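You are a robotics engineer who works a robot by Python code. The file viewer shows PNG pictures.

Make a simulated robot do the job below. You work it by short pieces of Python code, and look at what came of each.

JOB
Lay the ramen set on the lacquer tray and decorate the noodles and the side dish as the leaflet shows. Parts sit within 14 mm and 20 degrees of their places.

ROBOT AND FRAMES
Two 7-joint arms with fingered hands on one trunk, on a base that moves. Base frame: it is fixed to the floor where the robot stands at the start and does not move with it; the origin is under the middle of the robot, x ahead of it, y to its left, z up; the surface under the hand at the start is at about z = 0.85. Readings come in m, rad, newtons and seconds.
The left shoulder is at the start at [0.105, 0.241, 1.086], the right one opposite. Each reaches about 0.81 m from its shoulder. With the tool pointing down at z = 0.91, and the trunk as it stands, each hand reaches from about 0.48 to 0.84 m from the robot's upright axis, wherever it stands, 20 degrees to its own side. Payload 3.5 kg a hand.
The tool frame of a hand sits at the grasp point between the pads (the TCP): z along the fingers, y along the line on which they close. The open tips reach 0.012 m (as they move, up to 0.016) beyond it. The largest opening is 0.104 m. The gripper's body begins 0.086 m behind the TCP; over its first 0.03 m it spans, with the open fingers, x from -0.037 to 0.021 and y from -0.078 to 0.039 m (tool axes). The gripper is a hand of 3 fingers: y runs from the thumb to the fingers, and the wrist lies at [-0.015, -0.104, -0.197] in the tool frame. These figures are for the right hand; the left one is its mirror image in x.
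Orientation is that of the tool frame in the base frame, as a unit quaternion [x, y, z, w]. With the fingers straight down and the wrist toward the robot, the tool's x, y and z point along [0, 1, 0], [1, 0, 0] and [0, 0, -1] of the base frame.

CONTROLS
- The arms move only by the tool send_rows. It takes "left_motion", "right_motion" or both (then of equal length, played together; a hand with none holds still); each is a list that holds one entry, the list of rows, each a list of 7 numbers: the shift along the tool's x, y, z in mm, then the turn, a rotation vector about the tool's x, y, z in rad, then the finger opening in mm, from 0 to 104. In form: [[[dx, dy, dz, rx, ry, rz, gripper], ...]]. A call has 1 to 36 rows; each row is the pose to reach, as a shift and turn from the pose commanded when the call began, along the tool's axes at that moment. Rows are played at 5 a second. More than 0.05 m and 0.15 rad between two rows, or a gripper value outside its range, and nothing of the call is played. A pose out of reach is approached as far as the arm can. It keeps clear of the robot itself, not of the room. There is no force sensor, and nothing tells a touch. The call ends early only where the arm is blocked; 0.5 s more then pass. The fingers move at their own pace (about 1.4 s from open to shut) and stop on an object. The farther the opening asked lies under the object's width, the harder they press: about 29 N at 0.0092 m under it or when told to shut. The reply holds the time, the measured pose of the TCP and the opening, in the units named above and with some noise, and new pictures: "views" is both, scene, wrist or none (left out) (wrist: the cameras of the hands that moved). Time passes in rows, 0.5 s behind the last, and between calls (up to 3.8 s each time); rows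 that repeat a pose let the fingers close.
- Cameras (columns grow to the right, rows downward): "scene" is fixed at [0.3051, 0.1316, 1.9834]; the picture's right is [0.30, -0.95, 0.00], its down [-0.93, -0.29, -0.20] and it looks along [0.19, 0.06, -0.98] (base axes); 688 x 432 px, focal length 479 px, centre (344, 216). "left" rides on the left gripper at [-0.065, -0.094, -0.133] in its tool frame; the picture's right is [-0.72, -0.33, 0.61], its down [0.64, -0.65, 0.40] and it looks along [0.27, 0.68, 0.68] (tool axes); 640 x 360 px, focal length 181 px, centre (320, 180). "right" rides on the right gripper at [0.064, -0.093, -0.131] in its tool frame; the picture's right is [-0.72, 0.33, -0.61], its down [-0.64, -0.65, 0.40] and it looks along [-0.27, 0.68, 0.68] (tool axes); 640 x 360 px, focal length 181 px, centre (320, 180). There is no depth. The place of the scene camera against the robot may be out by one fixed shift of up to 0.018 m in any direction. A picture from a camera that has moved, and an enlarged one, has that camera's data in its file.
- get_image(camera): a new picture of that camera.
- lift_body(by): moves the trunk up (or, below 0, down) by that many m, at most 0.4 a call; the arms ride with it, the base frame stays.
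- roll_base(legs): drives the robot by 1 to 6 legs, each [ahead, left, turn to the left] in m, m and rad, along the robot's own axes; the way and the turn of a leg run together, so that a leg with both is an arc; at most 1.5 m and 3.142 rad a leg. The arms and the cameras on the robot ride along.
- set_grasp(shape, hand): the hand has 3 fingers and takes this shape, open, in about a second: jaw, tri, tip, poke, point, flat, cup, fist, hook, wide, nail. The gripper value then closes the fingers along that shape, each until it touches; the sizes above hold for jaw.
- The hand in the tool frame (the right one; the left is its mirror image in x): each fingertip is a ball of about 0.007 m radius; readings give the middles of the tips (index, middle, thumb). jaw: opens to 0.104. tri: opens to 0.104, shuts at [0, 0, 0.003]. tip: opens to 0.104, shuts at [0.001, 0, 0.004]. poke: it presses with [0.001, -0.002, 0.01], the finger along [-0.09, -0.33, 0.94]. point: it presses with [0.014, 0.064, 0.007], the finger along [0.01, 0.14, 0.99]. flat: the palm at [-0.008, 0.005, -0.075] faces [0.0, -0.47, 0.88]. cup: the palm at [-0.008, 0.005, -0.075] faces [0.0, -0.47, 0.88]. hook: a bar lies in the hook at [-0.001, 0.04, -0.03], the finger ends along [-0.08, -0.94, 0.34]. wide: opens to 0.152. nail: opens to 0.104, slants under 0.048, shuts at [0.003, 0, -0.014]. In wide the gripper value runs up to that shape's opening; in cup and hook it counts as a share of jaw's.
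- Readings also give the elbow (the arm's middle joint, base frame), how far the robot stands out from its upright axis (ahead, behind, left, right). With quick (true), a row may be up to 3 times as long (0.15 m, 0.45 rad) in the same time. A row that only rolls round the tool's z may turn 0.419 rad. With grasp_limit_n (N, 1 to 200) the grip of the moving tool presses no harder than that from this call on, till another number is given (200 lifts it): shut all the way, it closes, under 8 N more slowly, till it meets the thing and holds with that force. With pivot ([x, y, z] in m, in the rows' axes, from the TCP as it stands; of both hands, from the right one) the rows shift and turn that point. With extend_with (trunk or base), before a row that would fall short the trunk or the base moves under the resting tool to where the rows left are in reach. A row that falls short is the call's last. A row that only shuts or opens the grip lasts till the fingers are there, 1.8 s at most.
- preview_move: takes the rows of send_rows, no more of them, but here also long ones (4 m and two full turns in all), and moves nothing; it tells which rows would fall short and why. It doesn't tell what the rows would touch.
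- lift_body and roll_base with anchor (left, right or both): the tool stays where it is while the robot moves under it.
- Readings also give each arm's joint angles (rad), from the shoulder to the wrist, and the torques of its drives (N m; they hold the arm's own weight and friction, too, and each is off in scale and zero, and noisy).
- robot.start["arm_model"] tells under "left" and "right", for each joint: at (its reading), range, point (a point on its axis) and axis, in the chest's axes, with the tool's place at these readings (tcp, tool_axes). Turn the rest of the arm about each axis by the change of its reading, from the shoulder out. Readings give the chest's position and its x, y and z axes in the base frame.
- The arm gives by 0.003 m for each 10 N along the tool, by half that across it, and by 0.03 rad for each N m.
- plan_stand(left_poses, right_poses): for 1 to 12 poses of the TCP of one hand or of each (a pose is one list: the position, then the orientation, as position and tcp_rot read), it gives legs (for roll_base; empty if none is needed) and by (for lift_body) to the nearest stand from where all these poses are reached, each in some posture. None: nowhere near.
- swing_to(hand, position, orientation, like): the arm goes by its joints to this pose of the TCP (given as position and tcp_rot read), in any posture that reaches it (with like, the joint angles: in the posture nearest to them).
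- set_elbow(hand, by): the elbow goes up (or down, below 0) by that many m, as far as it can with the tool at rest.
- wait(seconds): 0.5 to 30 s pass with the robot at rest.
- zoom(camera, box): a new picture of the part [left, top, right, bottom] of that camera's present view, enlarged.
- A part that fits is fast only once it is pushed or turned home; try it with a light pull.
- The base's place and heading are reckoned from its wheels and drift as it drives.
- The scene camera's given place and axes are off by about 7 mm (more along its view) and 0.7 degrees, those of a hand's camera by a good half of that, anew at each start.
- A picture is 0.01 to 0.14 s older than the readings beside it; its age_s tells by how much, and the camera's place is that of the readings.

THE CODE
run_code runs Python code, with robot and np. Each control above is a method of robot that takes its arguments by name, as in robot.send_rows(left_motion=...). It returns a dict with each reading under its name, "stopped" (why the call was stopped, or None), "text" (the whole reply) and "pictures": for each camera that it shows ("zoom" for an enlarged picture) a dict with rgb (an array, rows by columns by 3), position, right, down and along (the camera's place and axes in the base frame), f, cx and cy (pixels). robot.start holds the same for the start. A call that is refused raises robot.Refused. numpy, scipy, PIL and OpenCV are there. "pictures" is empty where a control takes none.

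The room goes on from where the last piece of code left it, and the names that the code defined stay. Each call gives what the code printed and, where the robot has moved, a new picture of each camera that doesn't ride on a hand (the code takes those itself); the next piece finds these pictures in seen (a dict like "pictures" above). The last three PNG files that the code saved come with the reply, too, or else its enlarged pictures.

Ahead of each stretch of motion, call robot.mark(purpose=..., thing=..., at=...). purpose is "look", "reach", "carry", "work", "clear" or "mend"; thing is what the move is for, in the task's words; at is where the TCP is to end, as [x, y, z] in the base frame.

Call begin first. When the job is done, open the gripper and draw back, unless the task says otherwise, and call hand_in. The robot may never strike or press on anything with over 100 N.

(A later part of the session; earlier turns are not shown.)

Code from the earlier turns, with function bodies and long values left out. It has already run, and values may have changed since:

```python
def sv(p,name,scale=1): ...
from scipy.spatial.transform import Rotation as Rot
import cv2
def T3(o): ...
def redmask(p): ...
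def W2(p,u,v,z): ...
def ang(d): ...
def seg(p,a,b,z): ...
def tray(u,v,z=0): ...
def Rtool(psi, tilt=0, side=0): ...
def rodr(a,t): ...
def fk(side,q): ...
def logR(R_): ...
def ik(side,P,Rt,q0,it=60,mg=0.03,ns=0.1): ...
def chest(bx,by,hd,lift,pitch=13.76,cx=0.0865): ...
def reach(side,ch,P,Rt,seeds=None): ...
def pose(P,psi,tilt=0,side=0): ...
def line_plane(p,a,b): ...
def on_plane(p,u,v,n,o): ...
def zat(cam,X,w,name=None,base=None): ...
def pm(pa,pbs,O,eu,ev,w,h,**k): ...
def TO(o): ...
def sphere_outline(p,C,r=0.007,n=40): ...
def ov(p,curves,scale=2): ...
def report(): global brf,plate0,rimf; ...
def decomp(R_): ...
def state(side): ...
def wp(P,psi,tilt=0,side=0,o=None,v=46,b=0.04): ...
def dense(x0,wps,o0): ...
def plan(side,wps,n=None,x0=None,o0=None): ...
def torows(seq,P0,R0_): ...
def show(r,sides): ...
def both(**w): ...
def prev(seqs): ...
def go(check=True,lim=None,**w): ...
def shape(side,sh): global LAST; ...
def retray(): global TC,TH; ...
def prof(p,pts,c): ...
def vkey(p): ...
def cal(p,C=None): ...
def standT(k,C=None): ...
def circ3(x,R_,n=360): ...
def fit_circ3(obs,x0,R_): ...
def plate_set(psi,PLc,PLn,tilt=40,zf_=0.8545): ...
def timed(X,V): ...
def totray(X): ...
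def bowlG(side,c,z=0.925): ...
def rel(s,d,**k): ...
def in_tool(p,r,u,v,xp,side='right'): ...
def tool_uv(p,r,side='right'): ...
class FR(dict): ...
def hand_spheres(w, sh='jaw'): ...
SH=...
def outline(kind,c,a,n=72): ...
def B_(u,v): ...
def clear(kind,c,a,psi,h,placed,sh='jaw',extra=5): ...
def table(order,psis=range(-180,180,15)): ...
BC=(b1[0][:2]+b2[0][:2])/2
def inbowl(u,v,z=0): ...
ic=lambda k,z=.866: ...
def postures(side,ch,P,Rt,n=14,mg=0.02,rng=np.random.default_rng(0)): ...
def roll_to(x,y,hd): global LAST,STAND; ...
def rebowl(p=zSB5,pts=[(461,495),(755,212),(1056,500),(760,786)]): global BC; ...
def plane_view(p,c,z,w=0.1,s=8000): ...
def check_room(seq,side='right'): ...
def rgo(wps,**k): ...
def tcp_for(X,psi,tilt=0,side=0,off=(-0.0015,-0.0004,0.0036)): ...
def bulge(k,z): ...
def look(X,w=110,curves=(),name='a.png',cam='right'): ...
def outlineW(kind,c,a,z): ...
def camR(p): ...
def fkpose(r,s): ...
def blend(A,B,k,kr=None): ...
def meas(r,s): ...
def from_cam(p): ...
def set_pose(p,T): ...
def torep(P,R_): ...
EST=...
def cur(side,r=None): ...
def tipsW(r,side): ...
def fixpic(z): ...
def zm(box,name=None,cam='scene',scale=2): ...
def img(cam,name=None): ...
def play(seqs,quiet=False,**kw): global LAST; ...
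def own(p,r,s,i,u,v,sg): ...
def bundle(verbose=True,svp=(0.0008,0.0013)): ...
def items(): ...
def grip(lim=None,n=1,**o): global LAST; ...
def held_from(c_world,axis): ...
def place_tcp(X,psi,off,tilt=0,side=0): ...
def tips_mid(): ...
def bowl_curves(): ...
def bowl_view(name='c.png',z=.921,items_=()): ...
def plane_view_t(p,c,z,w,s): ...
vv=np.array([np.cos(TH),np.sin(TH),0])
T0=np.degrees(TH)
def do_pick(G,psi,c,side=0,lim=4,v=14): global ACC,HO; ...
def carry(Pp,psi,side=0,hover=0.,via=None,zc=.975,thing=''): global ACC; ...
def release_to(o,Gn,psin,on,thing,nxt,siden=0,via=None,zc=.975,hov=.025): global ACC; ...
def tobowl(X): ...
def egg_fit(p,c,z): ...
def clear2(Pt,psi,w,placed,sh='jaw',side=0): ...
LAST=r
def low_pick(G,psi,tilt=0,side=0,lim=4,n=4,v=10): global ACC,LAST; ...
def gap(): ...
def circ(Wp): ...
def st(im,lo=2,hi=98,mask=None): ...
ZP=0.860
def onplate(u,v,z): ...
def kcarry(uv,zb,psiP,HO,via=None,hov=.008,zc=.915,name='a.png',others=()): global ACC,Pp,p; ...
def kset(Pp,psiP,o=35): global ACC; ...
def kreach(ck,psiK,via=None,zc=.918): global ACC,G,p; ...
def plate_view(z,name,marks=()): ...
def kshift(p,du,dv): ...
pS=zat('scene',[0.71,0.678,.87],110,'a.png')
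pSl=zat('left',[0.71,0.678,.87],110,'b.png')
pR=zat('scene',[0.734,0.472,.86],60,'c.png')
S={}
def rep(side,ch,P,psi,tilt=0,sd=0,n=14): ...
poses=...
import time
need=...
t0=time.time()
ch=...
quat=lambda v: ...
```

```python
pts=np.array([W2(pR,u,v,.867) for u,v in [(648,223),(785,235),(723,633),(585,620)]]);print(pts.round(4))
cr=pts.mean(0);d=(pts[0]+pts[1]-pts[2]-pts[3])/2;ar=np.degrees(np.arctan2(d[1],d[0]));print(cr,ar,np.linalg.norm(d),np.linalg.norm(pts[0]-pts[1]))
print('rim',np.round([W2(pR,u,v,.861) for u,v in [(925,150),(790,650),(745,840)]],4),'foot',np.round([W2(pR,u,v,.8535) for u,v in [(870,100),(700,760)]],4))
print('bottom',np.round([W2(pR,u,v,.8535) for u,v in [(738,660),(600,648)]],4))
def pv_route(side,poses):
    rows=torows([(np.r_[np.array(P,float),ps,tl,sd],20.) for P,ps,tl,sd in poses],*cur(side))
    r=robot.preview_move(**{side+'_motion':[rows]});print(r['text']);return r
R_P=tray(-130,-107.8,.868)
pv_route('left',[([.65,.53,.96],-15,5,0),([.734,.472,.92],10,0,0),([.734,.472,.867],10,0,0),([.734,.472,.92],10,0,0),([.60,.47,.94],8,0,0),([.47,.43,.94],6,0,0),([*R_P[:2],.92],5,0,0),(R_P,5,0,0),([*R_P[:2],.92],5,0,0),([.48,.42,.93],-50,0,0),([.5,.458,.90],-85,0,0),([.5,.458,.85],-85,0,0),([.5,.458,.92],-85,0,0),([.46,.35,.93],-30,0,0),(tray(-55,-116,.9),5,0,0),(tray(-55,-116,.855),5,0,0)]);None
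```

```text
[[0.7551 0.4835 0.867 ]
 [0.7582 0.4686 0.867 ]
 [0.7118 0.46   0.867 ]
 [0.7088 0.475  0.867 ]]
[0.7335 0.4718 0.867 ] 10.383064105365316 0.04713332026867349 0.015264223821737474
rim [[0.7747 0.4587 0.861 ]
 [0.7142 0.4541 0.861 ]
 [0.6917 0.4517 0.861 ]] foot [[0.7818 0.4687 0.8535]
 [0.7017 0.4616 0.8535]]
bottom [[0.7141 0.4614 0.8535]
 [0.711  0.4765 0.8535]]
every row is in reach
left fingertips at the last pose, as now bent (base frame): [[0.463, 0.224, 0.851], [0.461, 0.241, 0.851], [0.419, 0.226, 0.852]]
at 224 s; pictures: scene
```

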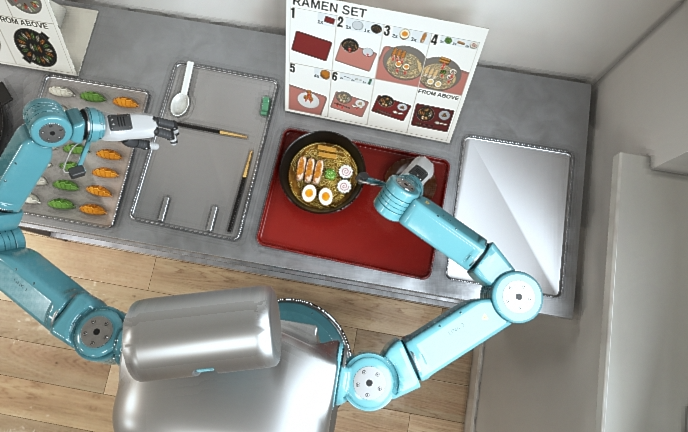

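```python
cr=np.array([0.7340,0.4722,0]);ar=10.4;psiR=9.5
lf=np.array([-np.sin(np.radians(ar)),np.cos(np.radians(ar)),0])
G=np.r_[(cr+lf*.0004)[:2],.8667]
s0=state('right');ACC=18.
robot.mark(purpose='reach',thing='chopstick rest',at=[float(a) for a in G])
sq=both(right=[wp([s0[0],s0[1],.955],*s0[3:],v=16,b=.03),wp([0.55,-0.05,.99],40,0,0)],
        left=[wp([.715,.49,.955],psiR-5,2,0,o=57,b=.05),wp(G+[0,0,.022],psiR,0,0,v=20)])
check_room(sq['right']);check_room(sq['left'],'left')
if prev(sq):
    play(sq)
    SH['rest']=('box',23.7,7.6,13)
    p=look(np.r_[cr[:2],.864],130,[outlineW('rest',cr,ar,.8665),outlineW('rest',cr,ar,.8535)],'a.png',cam='left')
    print(LAST['left_fingertips'],LAST['left_joint torques'],tipsW(LAST,'left'))
    plate_view(ZP+.036,'c.png',[(0.3,-0.9)]);img('right','b.png')
```

```text
room (sill/wall, leaflet, lowest): {'wrist': (np.float64(0.174), np.float64(0.264), np.float64(1.047)), 'cam': (np.float64(0.244), np.float64(0.213), np.float64(1.008)), 'knuckle': (np.float64(0.259), np.float64(0.103), np.float64(0.928)), 'palm': (np.float64(0.203), np.float64(0.176), np.float64(0.973))}
room (sill/wall, leaflet, lowest): {'wrist': (np.float64(0.733), np.float64(0.152), np.float64(1.033)), 'cam': (np.float64(0.666), np.float64(0.133), np.float64(0.994)), 'knuckle': (np.float64(0.748), np.float64(1.0), np.float64(0.914)), 'palm': (np.float64(0.739), np.float64(0.059), np.float64(0.959))}
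13 rows: every row is in reach
left fingertips at the last pose, as now bent (base frame): [[0.755, 0.466, 0.884], [0.752, 0.483, 0.884], [0.711, 0.465, 0.885]]
right fingertips at the last pose, as now bent (base frame): [[0.568, -0.036, 0.986], [0.55, -0.063, 1.038], [0.526, -0.07, 0.987]]
  off mm [0.4 0.1 0.4] mrad [-2. -1. -3.]
  off mm [ 0.4 -0.8  0.2] mrad [-1.  1.  2.]
right at [ 0.5502 -0.05    0.9902 39.9303 -0.0102 -0.0543] w 0.0397 elbow [0.2389, -0.2462, 1.0881] q [1.976, 1.677, -1.34, 2.066, 1.833, -1.279, -0.136]
left at [ 0.7341  0.4723  0.8888  9.5528 -0.0205 -0.0295] w 0.0557 elbow [0.4174, 0.6503, 1.0566] q [1.716, 0.354, -1.395, 1.33, 0.901, -1.33, 1.026]
t 226.9 chest [0.1532, 0.2916, 1.0874] stopped None []
[[-0.0065, 0.0361, 0.0042], [0.0116, 0.0362, 0.0045], [-0.0002, -0.0369, 0.004]] [15.91, 0.37, 5.73, 0.89, -0.45, 0.38, 0.02] [[0.7707 0.4719 0.8841]
 [0.7678 0.4897 0.8838]
 [0.6977 0.466  0.8843]]
at 227 s; pictures: scene, a.png, c.png, b.png
```

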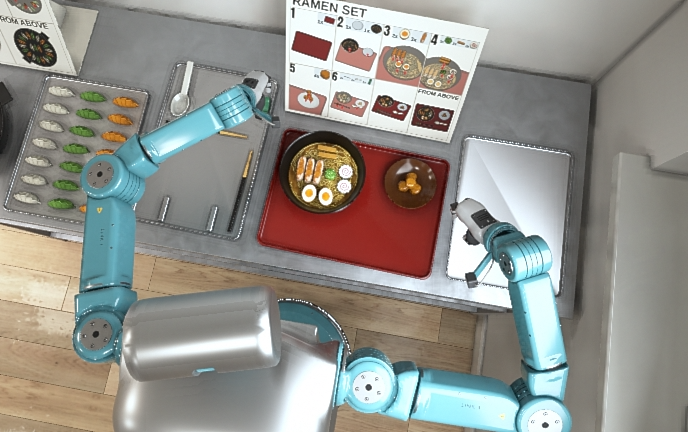

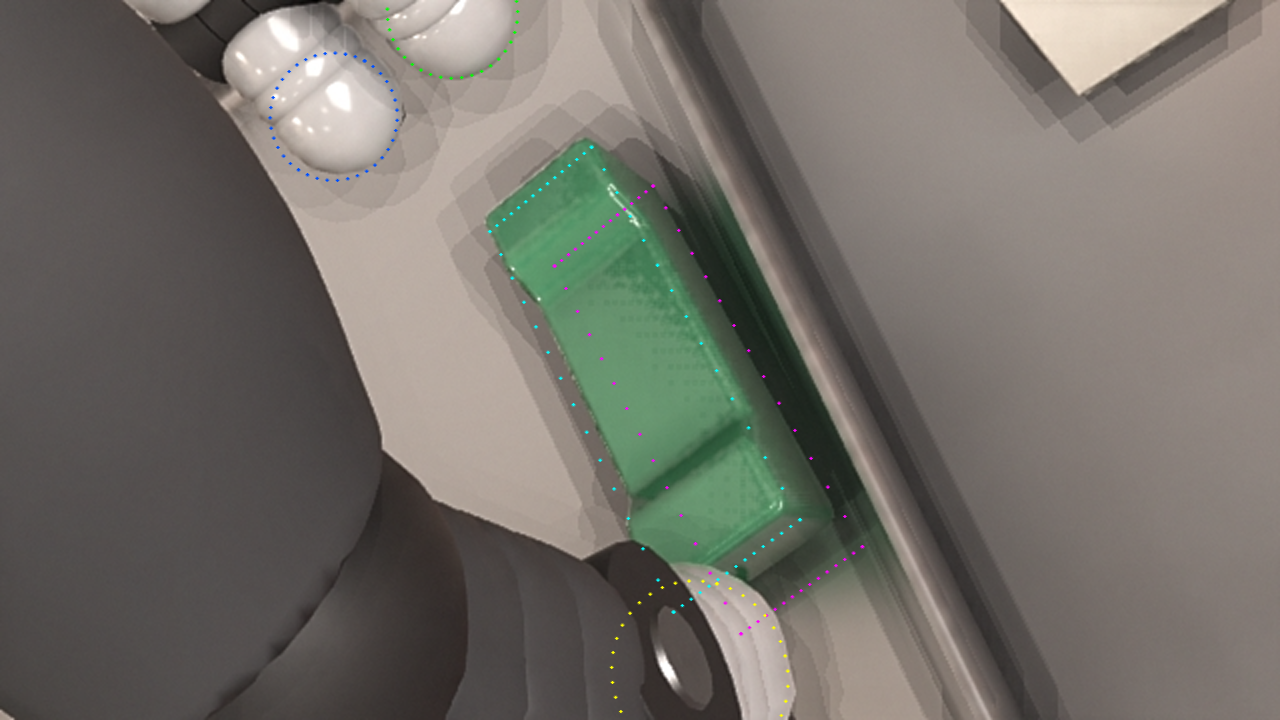

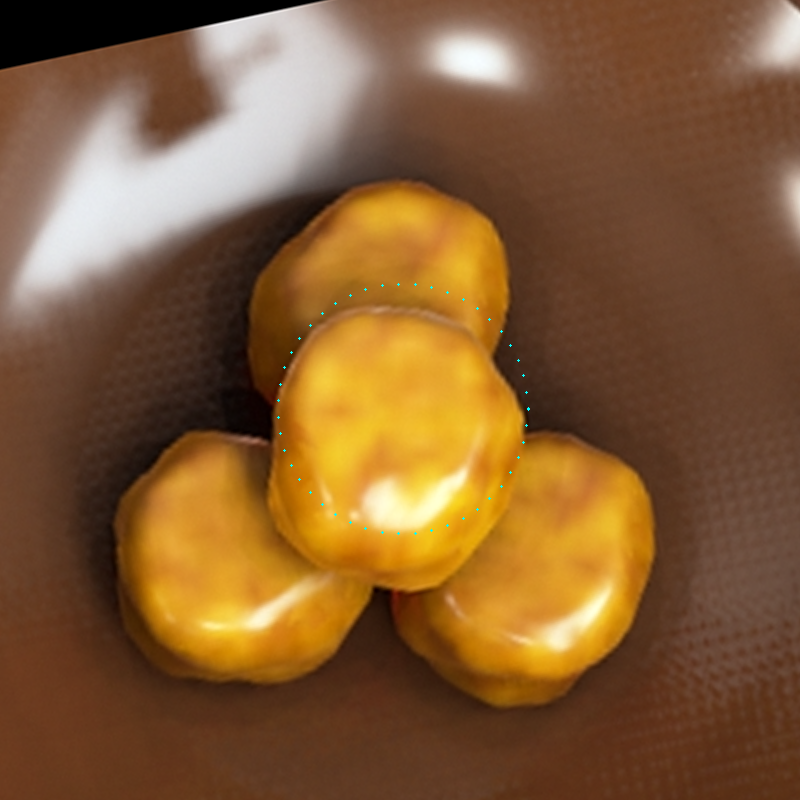

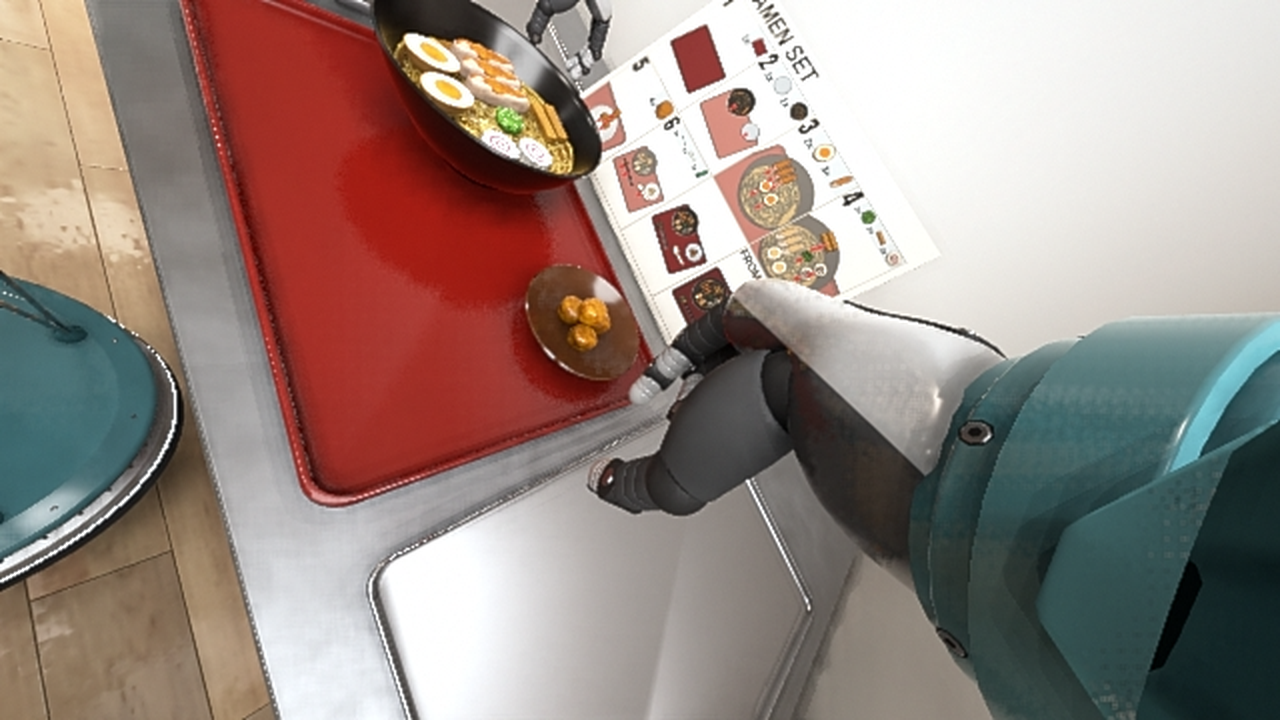

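```python
def lgap():
    t=np.array(LAST['left_fingertips']);return ((t[0,1]-t[2,1]-.014)*1000).round(1),((t[1,1]-t[2,1]-.014)*1000).round(1)
def lgo(wps,**k):
    sq=both(left=wps)
    if not prev(sq): raise RuntimeError('preview')
    return play(sq,**k)
def lpick(G,psi,tilt=0,side=0,lim=5,n=1,v=10):
    global ACC
    ACC=18.;play(both(left=[wp(G,psi,tilt,side,v=v)]));print(' torques',LAST['left_joint torques'],LAST['left_position'])
    EST['left']=blend(torep(G,Rtool(psi,tilt,side)),meas(LAST,'left'),0.05)
    grip(left=0,lim=lim,n=n);print(' torques',LAST['left_joint torques'],lgap())
G=G+[.0007,.0004,.0002]
robot.mark(purpose='reach',thing='chopstick rest',at=[float(a) for a in G])
lpick(G,psiR)
p=look(np.r_[cr[:2],.864],130,[outlineW('rest',cr,ar,.8665)],'a.png',cam='left')
```

```text
off mm [ 0.3 -0.7 -0.6] mrad [-3. -2.  2.]
left at [ 0.7348  0.4727  0.8667  9.5515  0.0293 -0.0716] w 0.0557 elbow [0.4166, 0.6509, 1.0452] q [1.677, 0.356, -1.405, 1.33, 0.867, -1.3, 1.04]
t 227.9 chest [0.1533, 0.2916, 1.0874] stopped None []
 torques [15.44, -0.41, 5.6, 0.58, -0.48, 0.39, 0.04] [0.7337, 0.4681, 0.8653]
left w 0.043 tips [[-0.0059, 0.0281, 0.0044], [0.0118, 0.028, 0.004], [0.0001, -0.0305, 0.0028]] off [ 0.2 -0.7 -0.5] t 229.1
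 torques [15.63, -0.03, 5.69, 0.76, -0.43, 0.37, 0.01] (np.float64(44.6), np.float64(44.5))
at 229 s; pictures: scene, a.png
```

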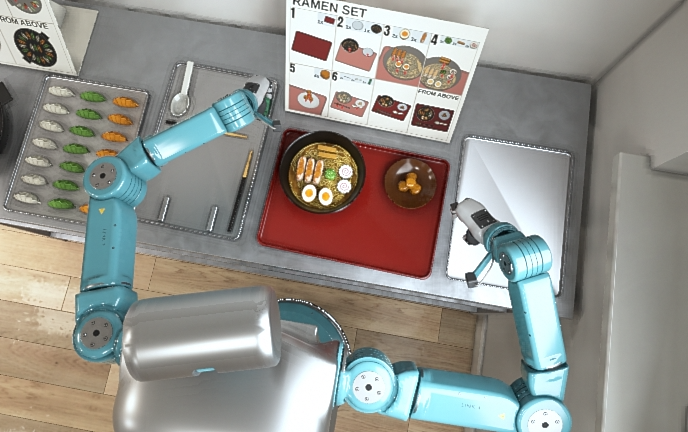

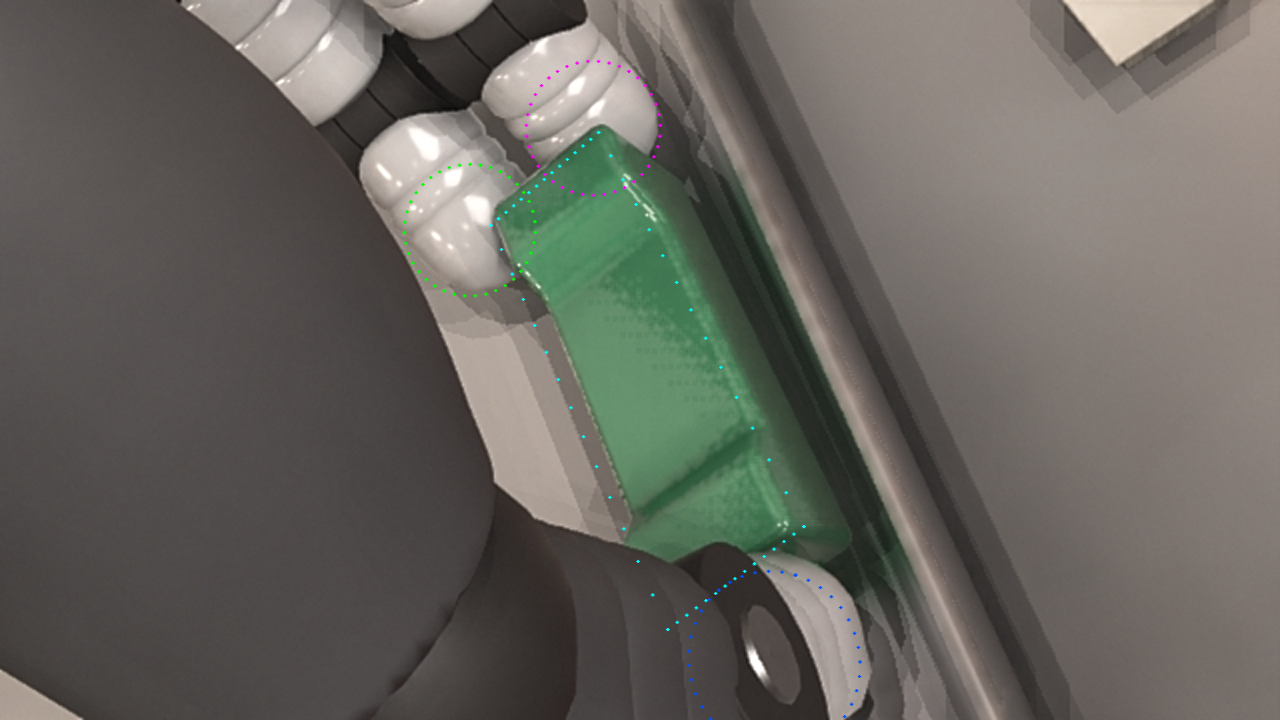

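```python
def handpts(w,sh='jaw',side='left'):
    sg=-1 if side=='left' else 1
    S_=hand_spheres(w,'jaw' if sh=='jaw' else 'tip');P=np.c_[S_[:,0],S_[:,1],3.6-S_[:,2],S_[:,3]]
    body=[(x,y,z,10) for x in (-20,-4,12) for y,z in [(31,-55),(31,-70),(29,-86),(22,-100),(10,-116),(-50,-60),(-60,-75),(-66,-90),(-68,-105),(-68,-116),(-20,-75),(10,-65)]]
    P=np.r_[P,body,[(70,-100,-140,33),(-15,-104,-197,53),(-10,-65,-140,42)]];P[:,0]*=sg;return P/1000
PROF=np.array([(0.0,0.9416),(0.0985,0.9416),(0.085,0.9115),(0.068,0.88),(0.045,0.856)])
def dbowl(X,r):
    Q=np.c_[np.linalg.norm(X[:,:2]-BC[:2],axis=1),X[:,2]];best=np.full(len(Q),9.)
    for a,b in zip(PROF[:-1],PROF[1:]):
        t=np.clip((Q-a)@(b-a)/((b-a)@(b-a)),0,1);best=np.minimum(best,np.linalg.norm(Q-a-t[:,None]*(b-a),axis=1))
    ins=(Q[:,1]<.9416)&(Q[:,0]<np.interp(Q[:,1],PROF[::-1,1][:-1],PROF[::-1,0][:-1]));return np.where(ins,-best,best)-r
def bowl_clear(seq,w,sh='jaw',extra=None,verbose=True):
    H=handpts(w,sh)
    if extra is not None: H=np.r_[H,extra]
    out=[]
    for x,o in seq:
        d=dbowl(x[:3]+H[:,:3]@Rtool(*x[3:]).T,H[:,3]);out.append((d.min(),d.argmin()))
    i=int(np.argmin([a[0] for a in out]))
    if verbose: print('bowl clearance %.1f mm at row %d of %d, point'%(out[i][0]*1000,i+1,len(seq)),(H[out[i][1]]*1000).round(0),'last row %.1f'%(out[-1][0]*1000))
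    return out[i][0]
P,Rt=cur('left');HO=Rt.T@(np.r_[cr[:2]+[.0004,.0003],.855]-P);print(HO)
psiP=T0-(ar-psiR);ZL=.8562
Pp=place_tcp(tray(-130,-107.8,ZL),psiP,HO);print(Pp)
robot.mark(purpose='carry',thing='chopstick rest',at=[float(a) for a in Pp]);s0=state('left');ACC=16.
w=[wp(s0[:3]+[0,0.002,.05],*s0[3:],v=12,b=.025),wp([.47,.475,.925],6,0,0,b=.09),wp([Pp[0],Pp[1],.915],psiP,0,0,b=.025),wp(Pp+[0,0,.008],psiP,0,0,v=16)]
sq=both(left=w);check_room(sq['left'],'left');bowl_clear(sq['left'],48);bowl_clear([(np.r_[Pp,psiP,0,0],0)],56);print(prev(sq))
```

```text
[-0.0004  0.0001  0.0116]
[0.4449 0.3073 0.8678]
room (sill/wall, leaflet, lowest): {'wrist': (np.float64(0.607), np.float64(0.144), np.float64(1.018)), 'cam': (np.float64(0.539), np.float64(0.125), np.float64(0.979)), 'knuckle': (np.float64(0.608), np.float64(0.186), np.float64(0.899)), 'palm': (np.float64(0.606), np.float64(0.051), np.float64(0.944))}
bowl clearance 4.7 mm at row 14 of 16, point [-10.  40. -35.   8.] last row 9.4
bowl clearance 9.3 mm at row 1 of 1, point [-12.  31. -70.  10.] last row 9.3
16 rows: every row is in reach
left fingertips at the last pose, as now bent (base frame): [[0.472, 0.301, 0.872], [0.47, 0.318, 0.872], [0.413, 0.303, 0.873]]
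True
at 229 s; pictures: scene
```

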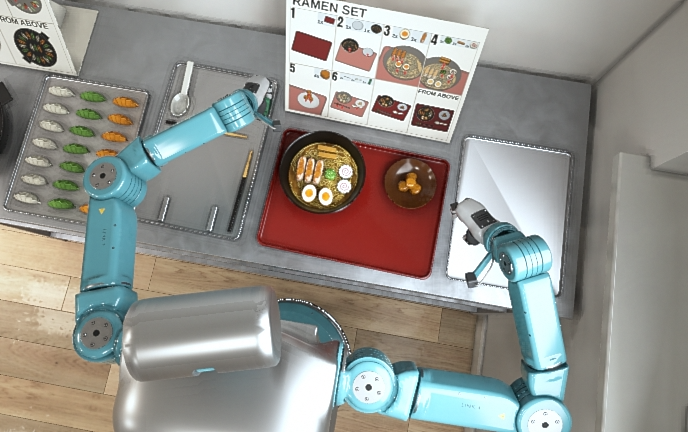

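```python
def tray_view(z,name,uv=(-80,-100),w=.26,s=4800,box=None,curves=()):
    X=tray(*uv,z);q=zm(box,None) if box else zat('scene',X,int(w*470)+25);im=plane_view_t(q,X,z,w,s).copy()
    for c in curves:
        for u_,v_ in c: cv2.circle(im,(int(((u_-uv[0])/1000+w/2)*s*16),int((w/2-(v_-uv[1])/1000)*s*16)),16,(0,255,255),-1,cv2.LINE_AA,4)
    sv(im,name);return q
def rect(u0,u1,v0,v1,d=3): 
    a=np.arange(u0,u1+.1,d);b=np.arange(v0,v1+.1,d);return [(x,v0) for x in a]+[(x,v1) for x in a]+[(u0,y) for y in b]+[(u1,y) for y in b]
circle=lambda u,v,r:[(u+r*np.cos(t),v+r*np.sin(t)) for t in np.linspace(0,6.28,30)]
tray_view(.865,'a.png',(-130,-108),.16,6000,curves=[rect(-137.5,-122.5,-131.5,-84),circle(-130,-107.8-35,8)]);None
```

```text
at 229 s; pictures: a.png
```

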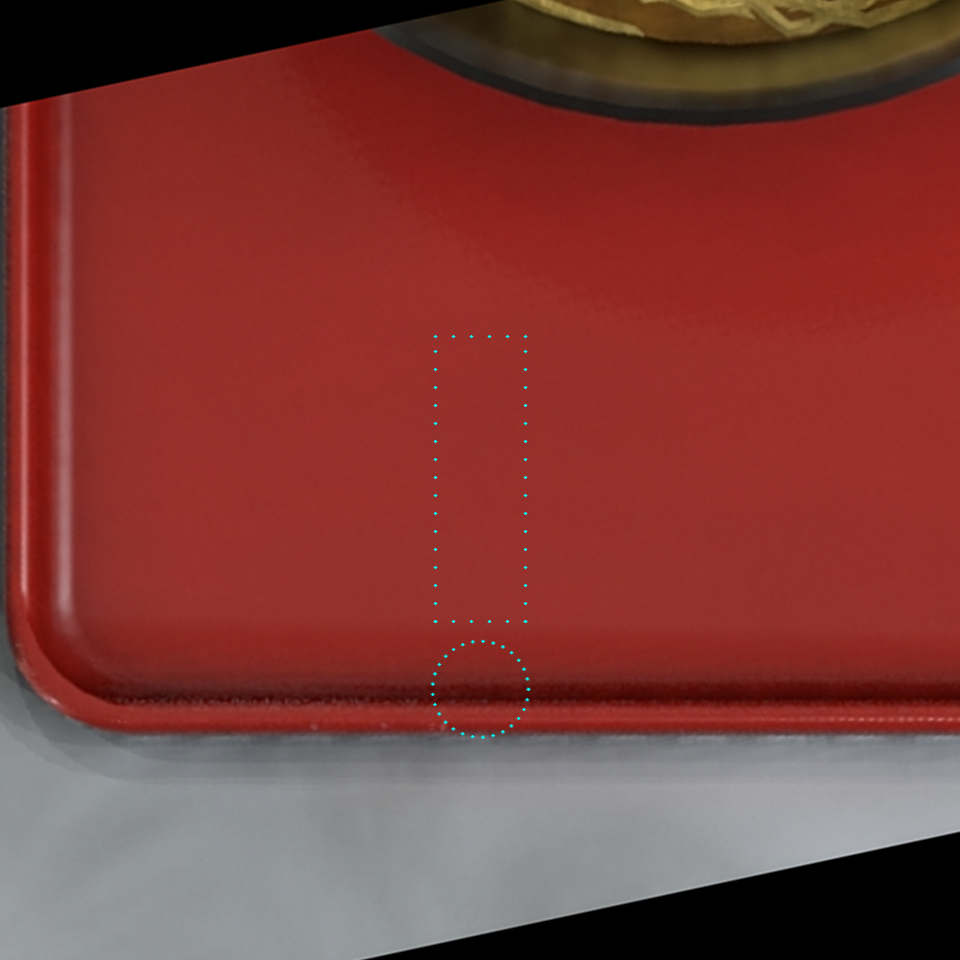

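```python
tl=2.0
Pp=place_tcp(tray(-131,-103.6,ZL+.0005),psiP,HO,tl);print(Pp)
Hv=Pp-vv*.005+[0,0,.012]
robot.mark(purpose='carry',thing='chopstick rest',at=[float(a) for a in Pp]);s0=state('left');ACC=16.
w=[wp(s0[:3]+[0,0.002,.045],*s0[3:],v=12,b=.025),wp([.445,.47,.915],6,1,0,b=.08),wp([Hv[0]-.006,Hv[1]+.035,.895],psiP,tl,0,b=.02),wp(Hv,psiP,tl,0,v=16)]
sq=both(left=w);bowl_clear(sq['left'],48);bowl_clear([(np.r_[Pp,psiP,tl,0],0)],51)
if prev(sq):
    play(sq);print(lgap())
    X=tray(-131,-103.6,ZL)
    p=look(X+[0,0,.015],170,[outlineW('rest',X,T0,ZL)],'a.png',cam='left')
    pr=zat('right',tray(-120,-100,.91),150,'b.png')
```

```text
[0.4486 0.3086 0.8683]
bowl clearance 12.9 mm at row 15 of 15, point [-12.  31. -55.  10.] last row 12.9
bowl clearance 8.1 mm at row 1 of 1, point [-12.  31. -70.  10.] last row 8.1
15 rows: left hand would fall short: row 10, 11 (row 10: joint 4 at its end (1 is at the shoulder); short by 0.022 m and 0.017 rad; another posture of the arm reaches the last pose; with extend_with the robot looks for a place from which the rows are in reach)
left fingertips at the last pose, as now bent (base frame): [[0.47, 0.302, 0.877], [0.469, 0.319, 0.877], [0.412, 0.304, 0.876]]
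at 229 s; pictures: scene
```

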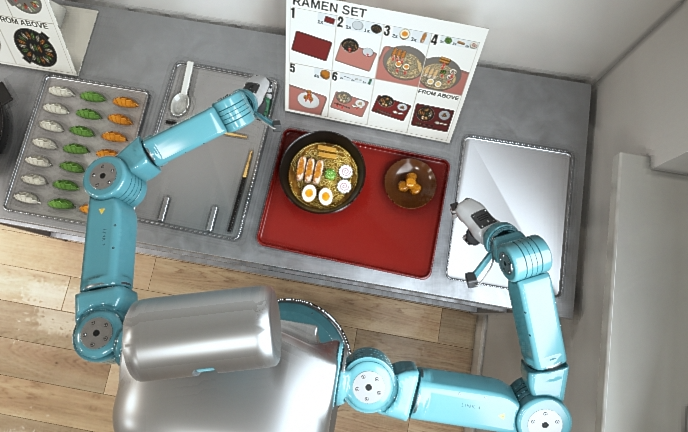

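```python
w=[wp(s0[:3]+[0,0.002,.045],*s0[3:],v=12,b=.025),wp([.52,.455,.915],7,1,0,b=.07),wp([Hv[0]+.002,Hv[1]+.045,.897],psiP,tl,0,b=.03),wp(Hv,psiP,tl,0,v=16)]
sq=both(left=w);bowl_clear(sq['left'],48)
if prev(sq):
    play(sq);print(lgap())
    X=tray(-131,-103.6,ZL)
    p=look(X+[0,0,.015],170,[outlineW('rest',X,T0,ZL)],'a.png',cam='left')
    pr=zat('right',tray(-120,-100,.91),150,'b.png')
```

```text
bowl clearance 12.9 mm at row 14 of 14, point [-12.  31. -55.  10.] last row 12.9
14 rows: every row is in reach
left fingertips at the last pose, as now bent (base frame): [[0.47, 0.302, 0.877], [0.469, 0.319, 0.877], [0.412, 0.304, 0.876]]
  off mm [0.6 0.6 0.4] mrad [ 3.  5. -1.]
left at [0.4438 0.3084 0.8805 3.8528 1.8809 0.0762] w 0.0406 elbow [0.4373, 0.5686, 1.1195] q [1.951, 0.075, -1.682, 2.293, 1.038, -1.777, 2.122]
t 232.4 chest [0.1531, 0.2917, 1.0876] stopped None []
(np.float64(42.0), np.float64(41.1))
at 232 s; pictures: scene, a.png, b.png
```

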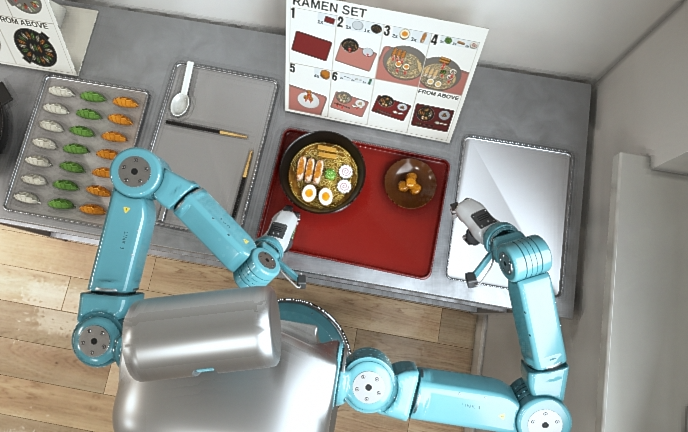

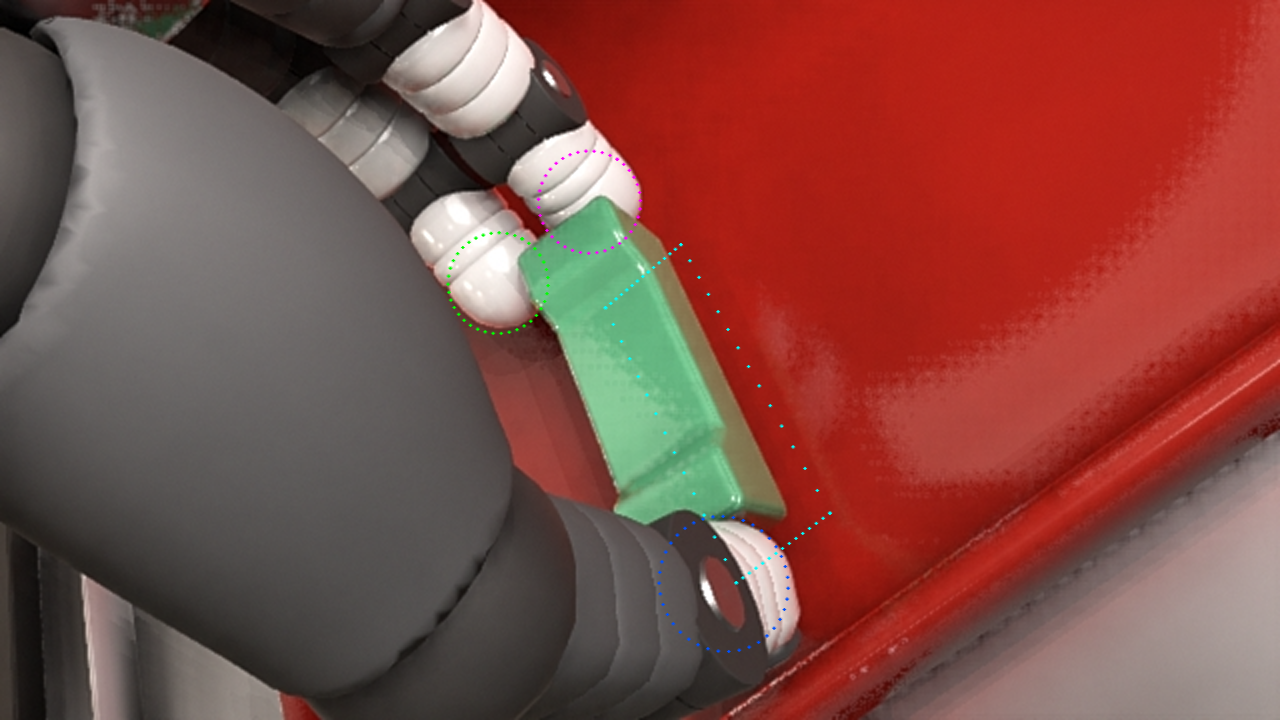

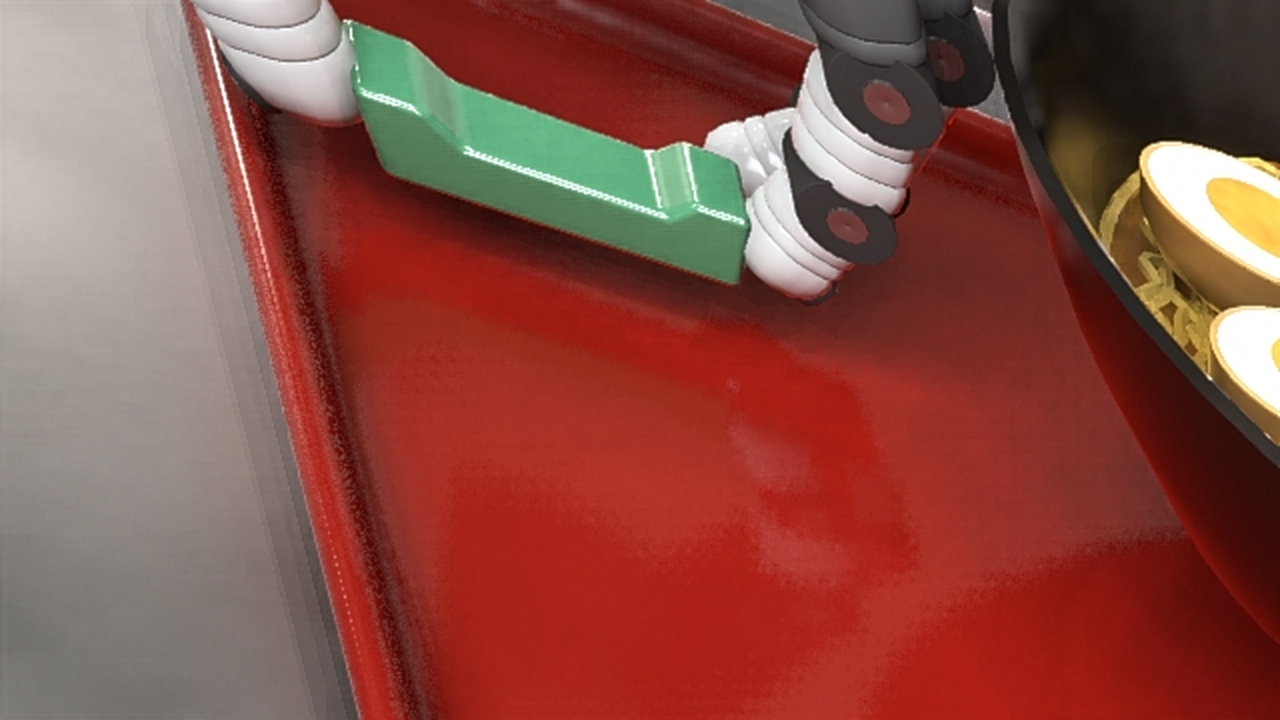

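```python
q=zat('scene',tray(-120,-85,.93),70)
im=plane_view_t(q,tray(-120,-85,.935),.935,.12,7000);sv(im,'a.png')
print(LAST['left_fingertips'],[totray(t).round(1) for t in tipsW(LAST,'left')],tipsW(LAST,'left')[:,2])
a1=T3([(p,600,198),(pr,745,175)]);a2=T3([(p,742,500),(pr,360,92)]);print(a1,totray(a1[0]),a2,totray(a2[0]))
b1=T3([(p,785,516),(pr,383,172)]);b2=T3([(p,660,243),(pr,738,284)]);print(b1,totray(b1[0]),b2,totray(b2[0]))
```

```text
[[-0.0059, 0.0281, 0.0044], [0.0116, 0.0272, 0.004], [-0.0006, -0.0279, 0.0031]] [array([-125.4,  -80.7]), array([-142.9,  -81.3]), array([-131.6, -136.6])] [0.8768 0.8772 0.8763]
(array([0.4643, 0.2995, 0.8892]), [0.003012336882519339, 0.0030123368825192387]) [-120.9681  -89.2141] (array([0.4205, 0.2981, 0.8817]), [0.00019937255096590654, 0.00019937255096606402]) [-123.275  -132.9261]
(array([0.4221, 0.2989, 0.8695]), [0.00020671291083497722, 0.00020671291083496348]) [-123.9125 -131.3205] (array([0.4649, 0.3001, 0.8707]), [0.0005546456980129253, 0.0005546456980128126]) [-121.5895  -88.5445]
at 232 s; pictures: a.png
```

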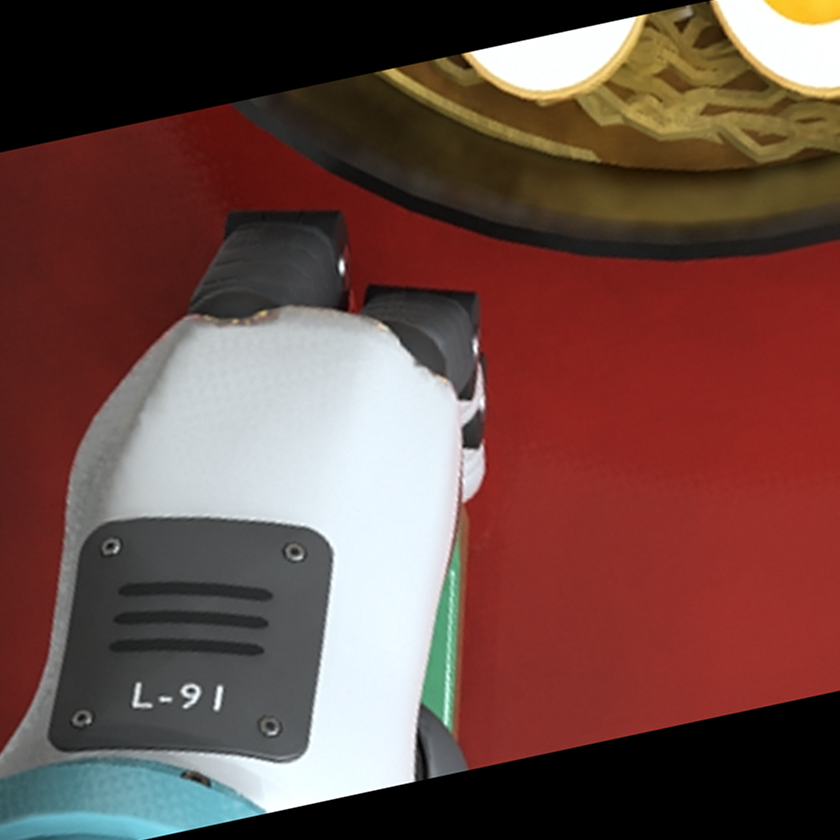

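```python
Pp=Pp+[0,0,-.0008]
ACC=14.;play(both(left=[wp(Pp+[0,0,.006],psiP,tl,0,v=7,b=.002),wp(Pp,psiP,tl,0,v=5)]));print(lgap(),LAST['left_joint torques'])
pr=zat('right',tray(-120,-100,.89),150,'c.png')
s0=state('left');robot.mark(purpose='clear',thing='chopstick rest',at=[float(a) for a in s0[:3]+[0,0.03,.025]]);grip(left=51)
p=look(X+[0,0,.01],170,[outlineW('rest',X,T0,ZL),outlineW('rest',X,T0,ZL+.012)],'a.png',cam='left')
pr=zat('right',tray(-120,-100,.89),150,'b.png')
```

```text
off mm [ 0.3 -0.5  0.6] mrad [-4. -4. -1.]
left at [ 0.4487  0.3084  0.8678  3.8626  2.0899 -0.108 ] w 0.0407 elbow [0.4377, 0.5685, 1.115] q [1.95, 0.073, -1.728, 2.288, 0.997, -1.749, 2.14]
t 233.4 chest [0.1527, 0.291, 1.0853] stopped None []
(np.float64(42.0), np.float64(41.1)) [9.71, -0.05, 4.82, -0.32, -0.29, -0.17, 0.01]
left w 0.0501 tips [[-0.0057, 0.033, 0.0042], [0.0107, 0.0326, 0.0044], [0.0004, -0.0325, 0.0029]] off [1.4 0.1 1.3] t 234.9
at 235 s; pictures: scene, c.png, a.png, b.png
```

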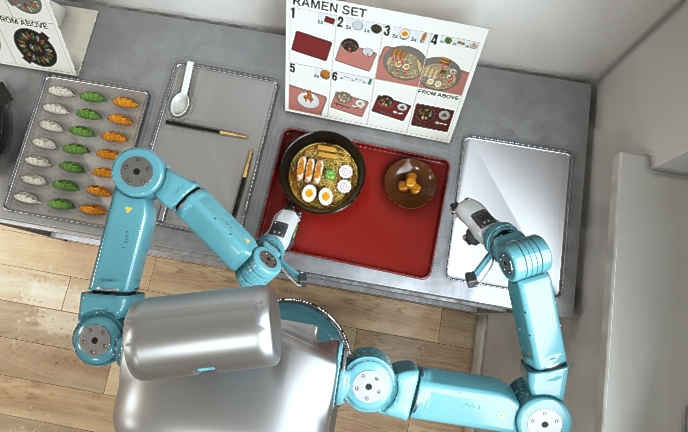

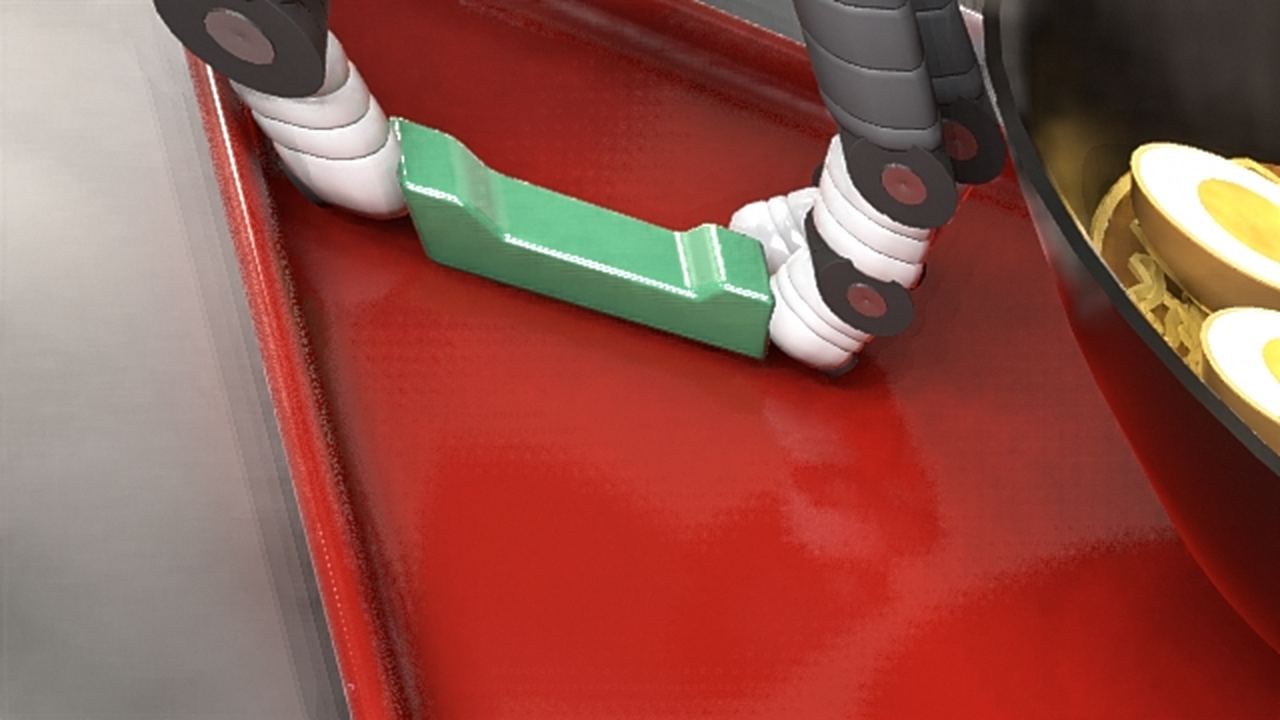

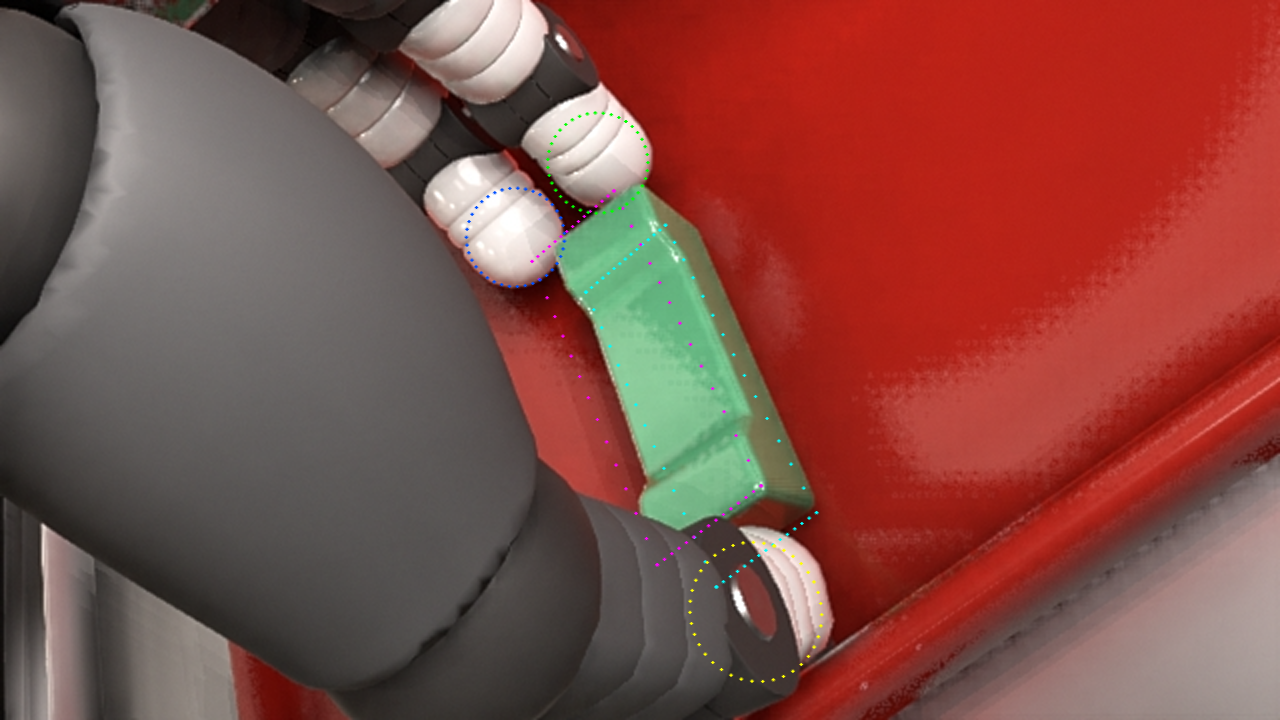

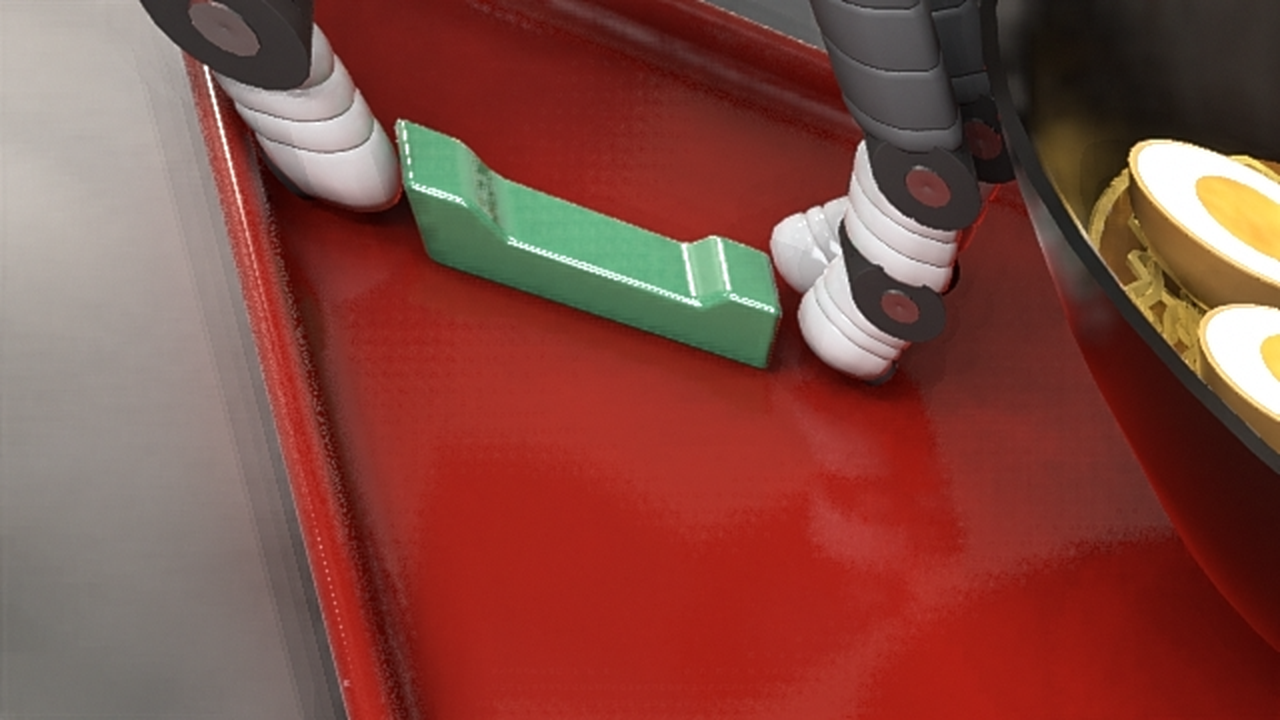

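```python
_hp=handpts
def handpts(w,sh='jaw',side='left'):
    H=_hp(w,sh,side);sg=-1 if side=='left' else 1
    y=w/2+7+np.interp(w,[5,21,45,65,104],[18,15.3,10,4,-8])
    return np.r_[H,np.array([[-15*sg,y+8,-38,9],[-15*sg,y+3,-48,9]])/1000] if sh=='jaw' else H
aB=5.0;dB=np.array([np.cos(np.radians(aB)),np.sin(np.radians(aB)),0]);tipB=np.array([0.6147,0.4677,0]);gB=tipB-dB*0.118;print(gB)
psiB=aB-90;Hv=np.r_[gB[:2]+[0,.004],.905]
s0=state('left');ACC=18.
robot.mark(purpose='reach',thing='chopstick',at=[float(gB[0]),float(gB[1]),.85])
w=[wp(s0[:3]+[-.001,0.002,.02],*s0[3:],v=10,b=.006),wp([.452,.36,.895],2,1,0,v=30,b=.03),wp([.495,.435,.905],-20,0,0,b=.03),wp(Hv,psiB,0,0)]
sq=both(left=w);bowl_clear(sq['left'],51);print(prev(sq))
for x,o in sq['left']: print(x.round(3),round(bowl_clear([(x,o)],51,verbose=False)*1000))
```

```text
[0.4971 0.4574 0.    ]
bowl clearance 8.3 mm at row 2 of 16, point [-10.  41. -35.   8.] last row 53.1
16 rows: every row is in reach
left fingertips at the last pose, as now bent (base frame): [[0.492, 0.425, 0.901], [0.509, 0.428, 0.901], [0.493, 0.49, 0.902]]
True
[ 0.449  0.309  0.875  3.867  2.17  -0.149] 9
[ 0.448  0.311  0.885  3.847  2.157 -0.148] 8
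[ 0.45   0.332  0.891  3.071  1.671 -0.086] 12
[ 0.456  0.363  0.895 -0.181  1.007 -0.015] 20
[ 0.471  0.393  0.899 -7.789  0.555  0.   ] 27
[  0.485   0.419   0.903 -15.769   0.223   0.   ] 37
[  0.492   0.432   0.904 -23.754   0.069   0.   ] 43
[  0.495   0.439   0.905 -31.741   0.01    0.   ] 46
[  0.496   0.443   0.905 -39.728   0.      0.   ] 47
[  0.496   0.446   0.905 -47.715   0.      0.   ] 49
[  0.496   0.45    0.905 -55.703   0.      0.   ] 48
[  0.496   0.453   0.905 -63.69    0.      0.   ] 48
[  0.497   0.456   0.905 -71.677   0.      0.   ] 49
[  0.497   0.459   0.905 -78.968   0.      0.   ] 51
[  0.497   0.461   0.905 -83.427   0.      0.   ] 52
[  0.497   0.461   0.905 -85.      0.      0.   ] 53
at 235 s; pictures: scene
```

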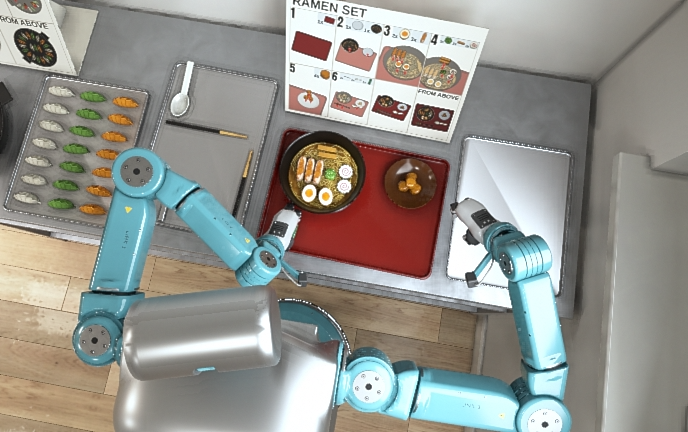

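```python
w=[wp(s0[:3]+[-.001,0.002,.02],*s0[3:],v=10,b=.006),wp([.452,.355,.895],-8,1,0,v=30,b=.02),wp([.476,.415,.903],-45,0,0,b=.03),wp(Hv,psiB,0,0)]
sq=both(left=w);c_=bowl_clear(sq['left'][2:],51)
if prev(sq) and c_>.009:
    play(sq)
    pB=zat('left',[*gB[:2],.86],200,'a.png')
    shape('left','nail');print(LAST['left_fingertips'])
    img('left','b.png');tray_view(.868,'c.png',(-130,-108),.12,7000,curves=[rect(-137.5,-122.5,-131.5,-84)])
```

```text
bowl clearance 9.3 mm at row 1 of 13, point [-10.  41. -35.   8.] last row 53.1
15 rows: every row is in reach
left fingertips at the last pose, as now bent (base frame): [[0.492, 0.425, 0.901], [0.509, 0.428, 0.901], [0.493, 0.49, 0.902]]
  off mm [1.1 0.2 0.3] mrad [ 0. -4.  2.]
left at [  0.4976   0.4615   0.9051 -84.9546   0.       0.0913] w 0.051 elbow [0.321, 0.775, 1.0989] q [1.899, 0.892, -1.611, 1.993, 1.984, -1.021, -0.621]
t 238.3 chest [0.1536, 0.2916, 1.0885] stopped None []
nail 0.0963 [[-0.0007, 0.0575, 0.003], [0.0092, -0.0043, -0.0444], [-0.0003, -0.0584, 0.0025]]
[[-0.0007, 0.0575, 0.003], [0.0092, -0.0043, -0.0444], [-0.0003, -0.0584, 0.0025]]
at 240 s; pictures: scene, a.png, b.png, c.png
```

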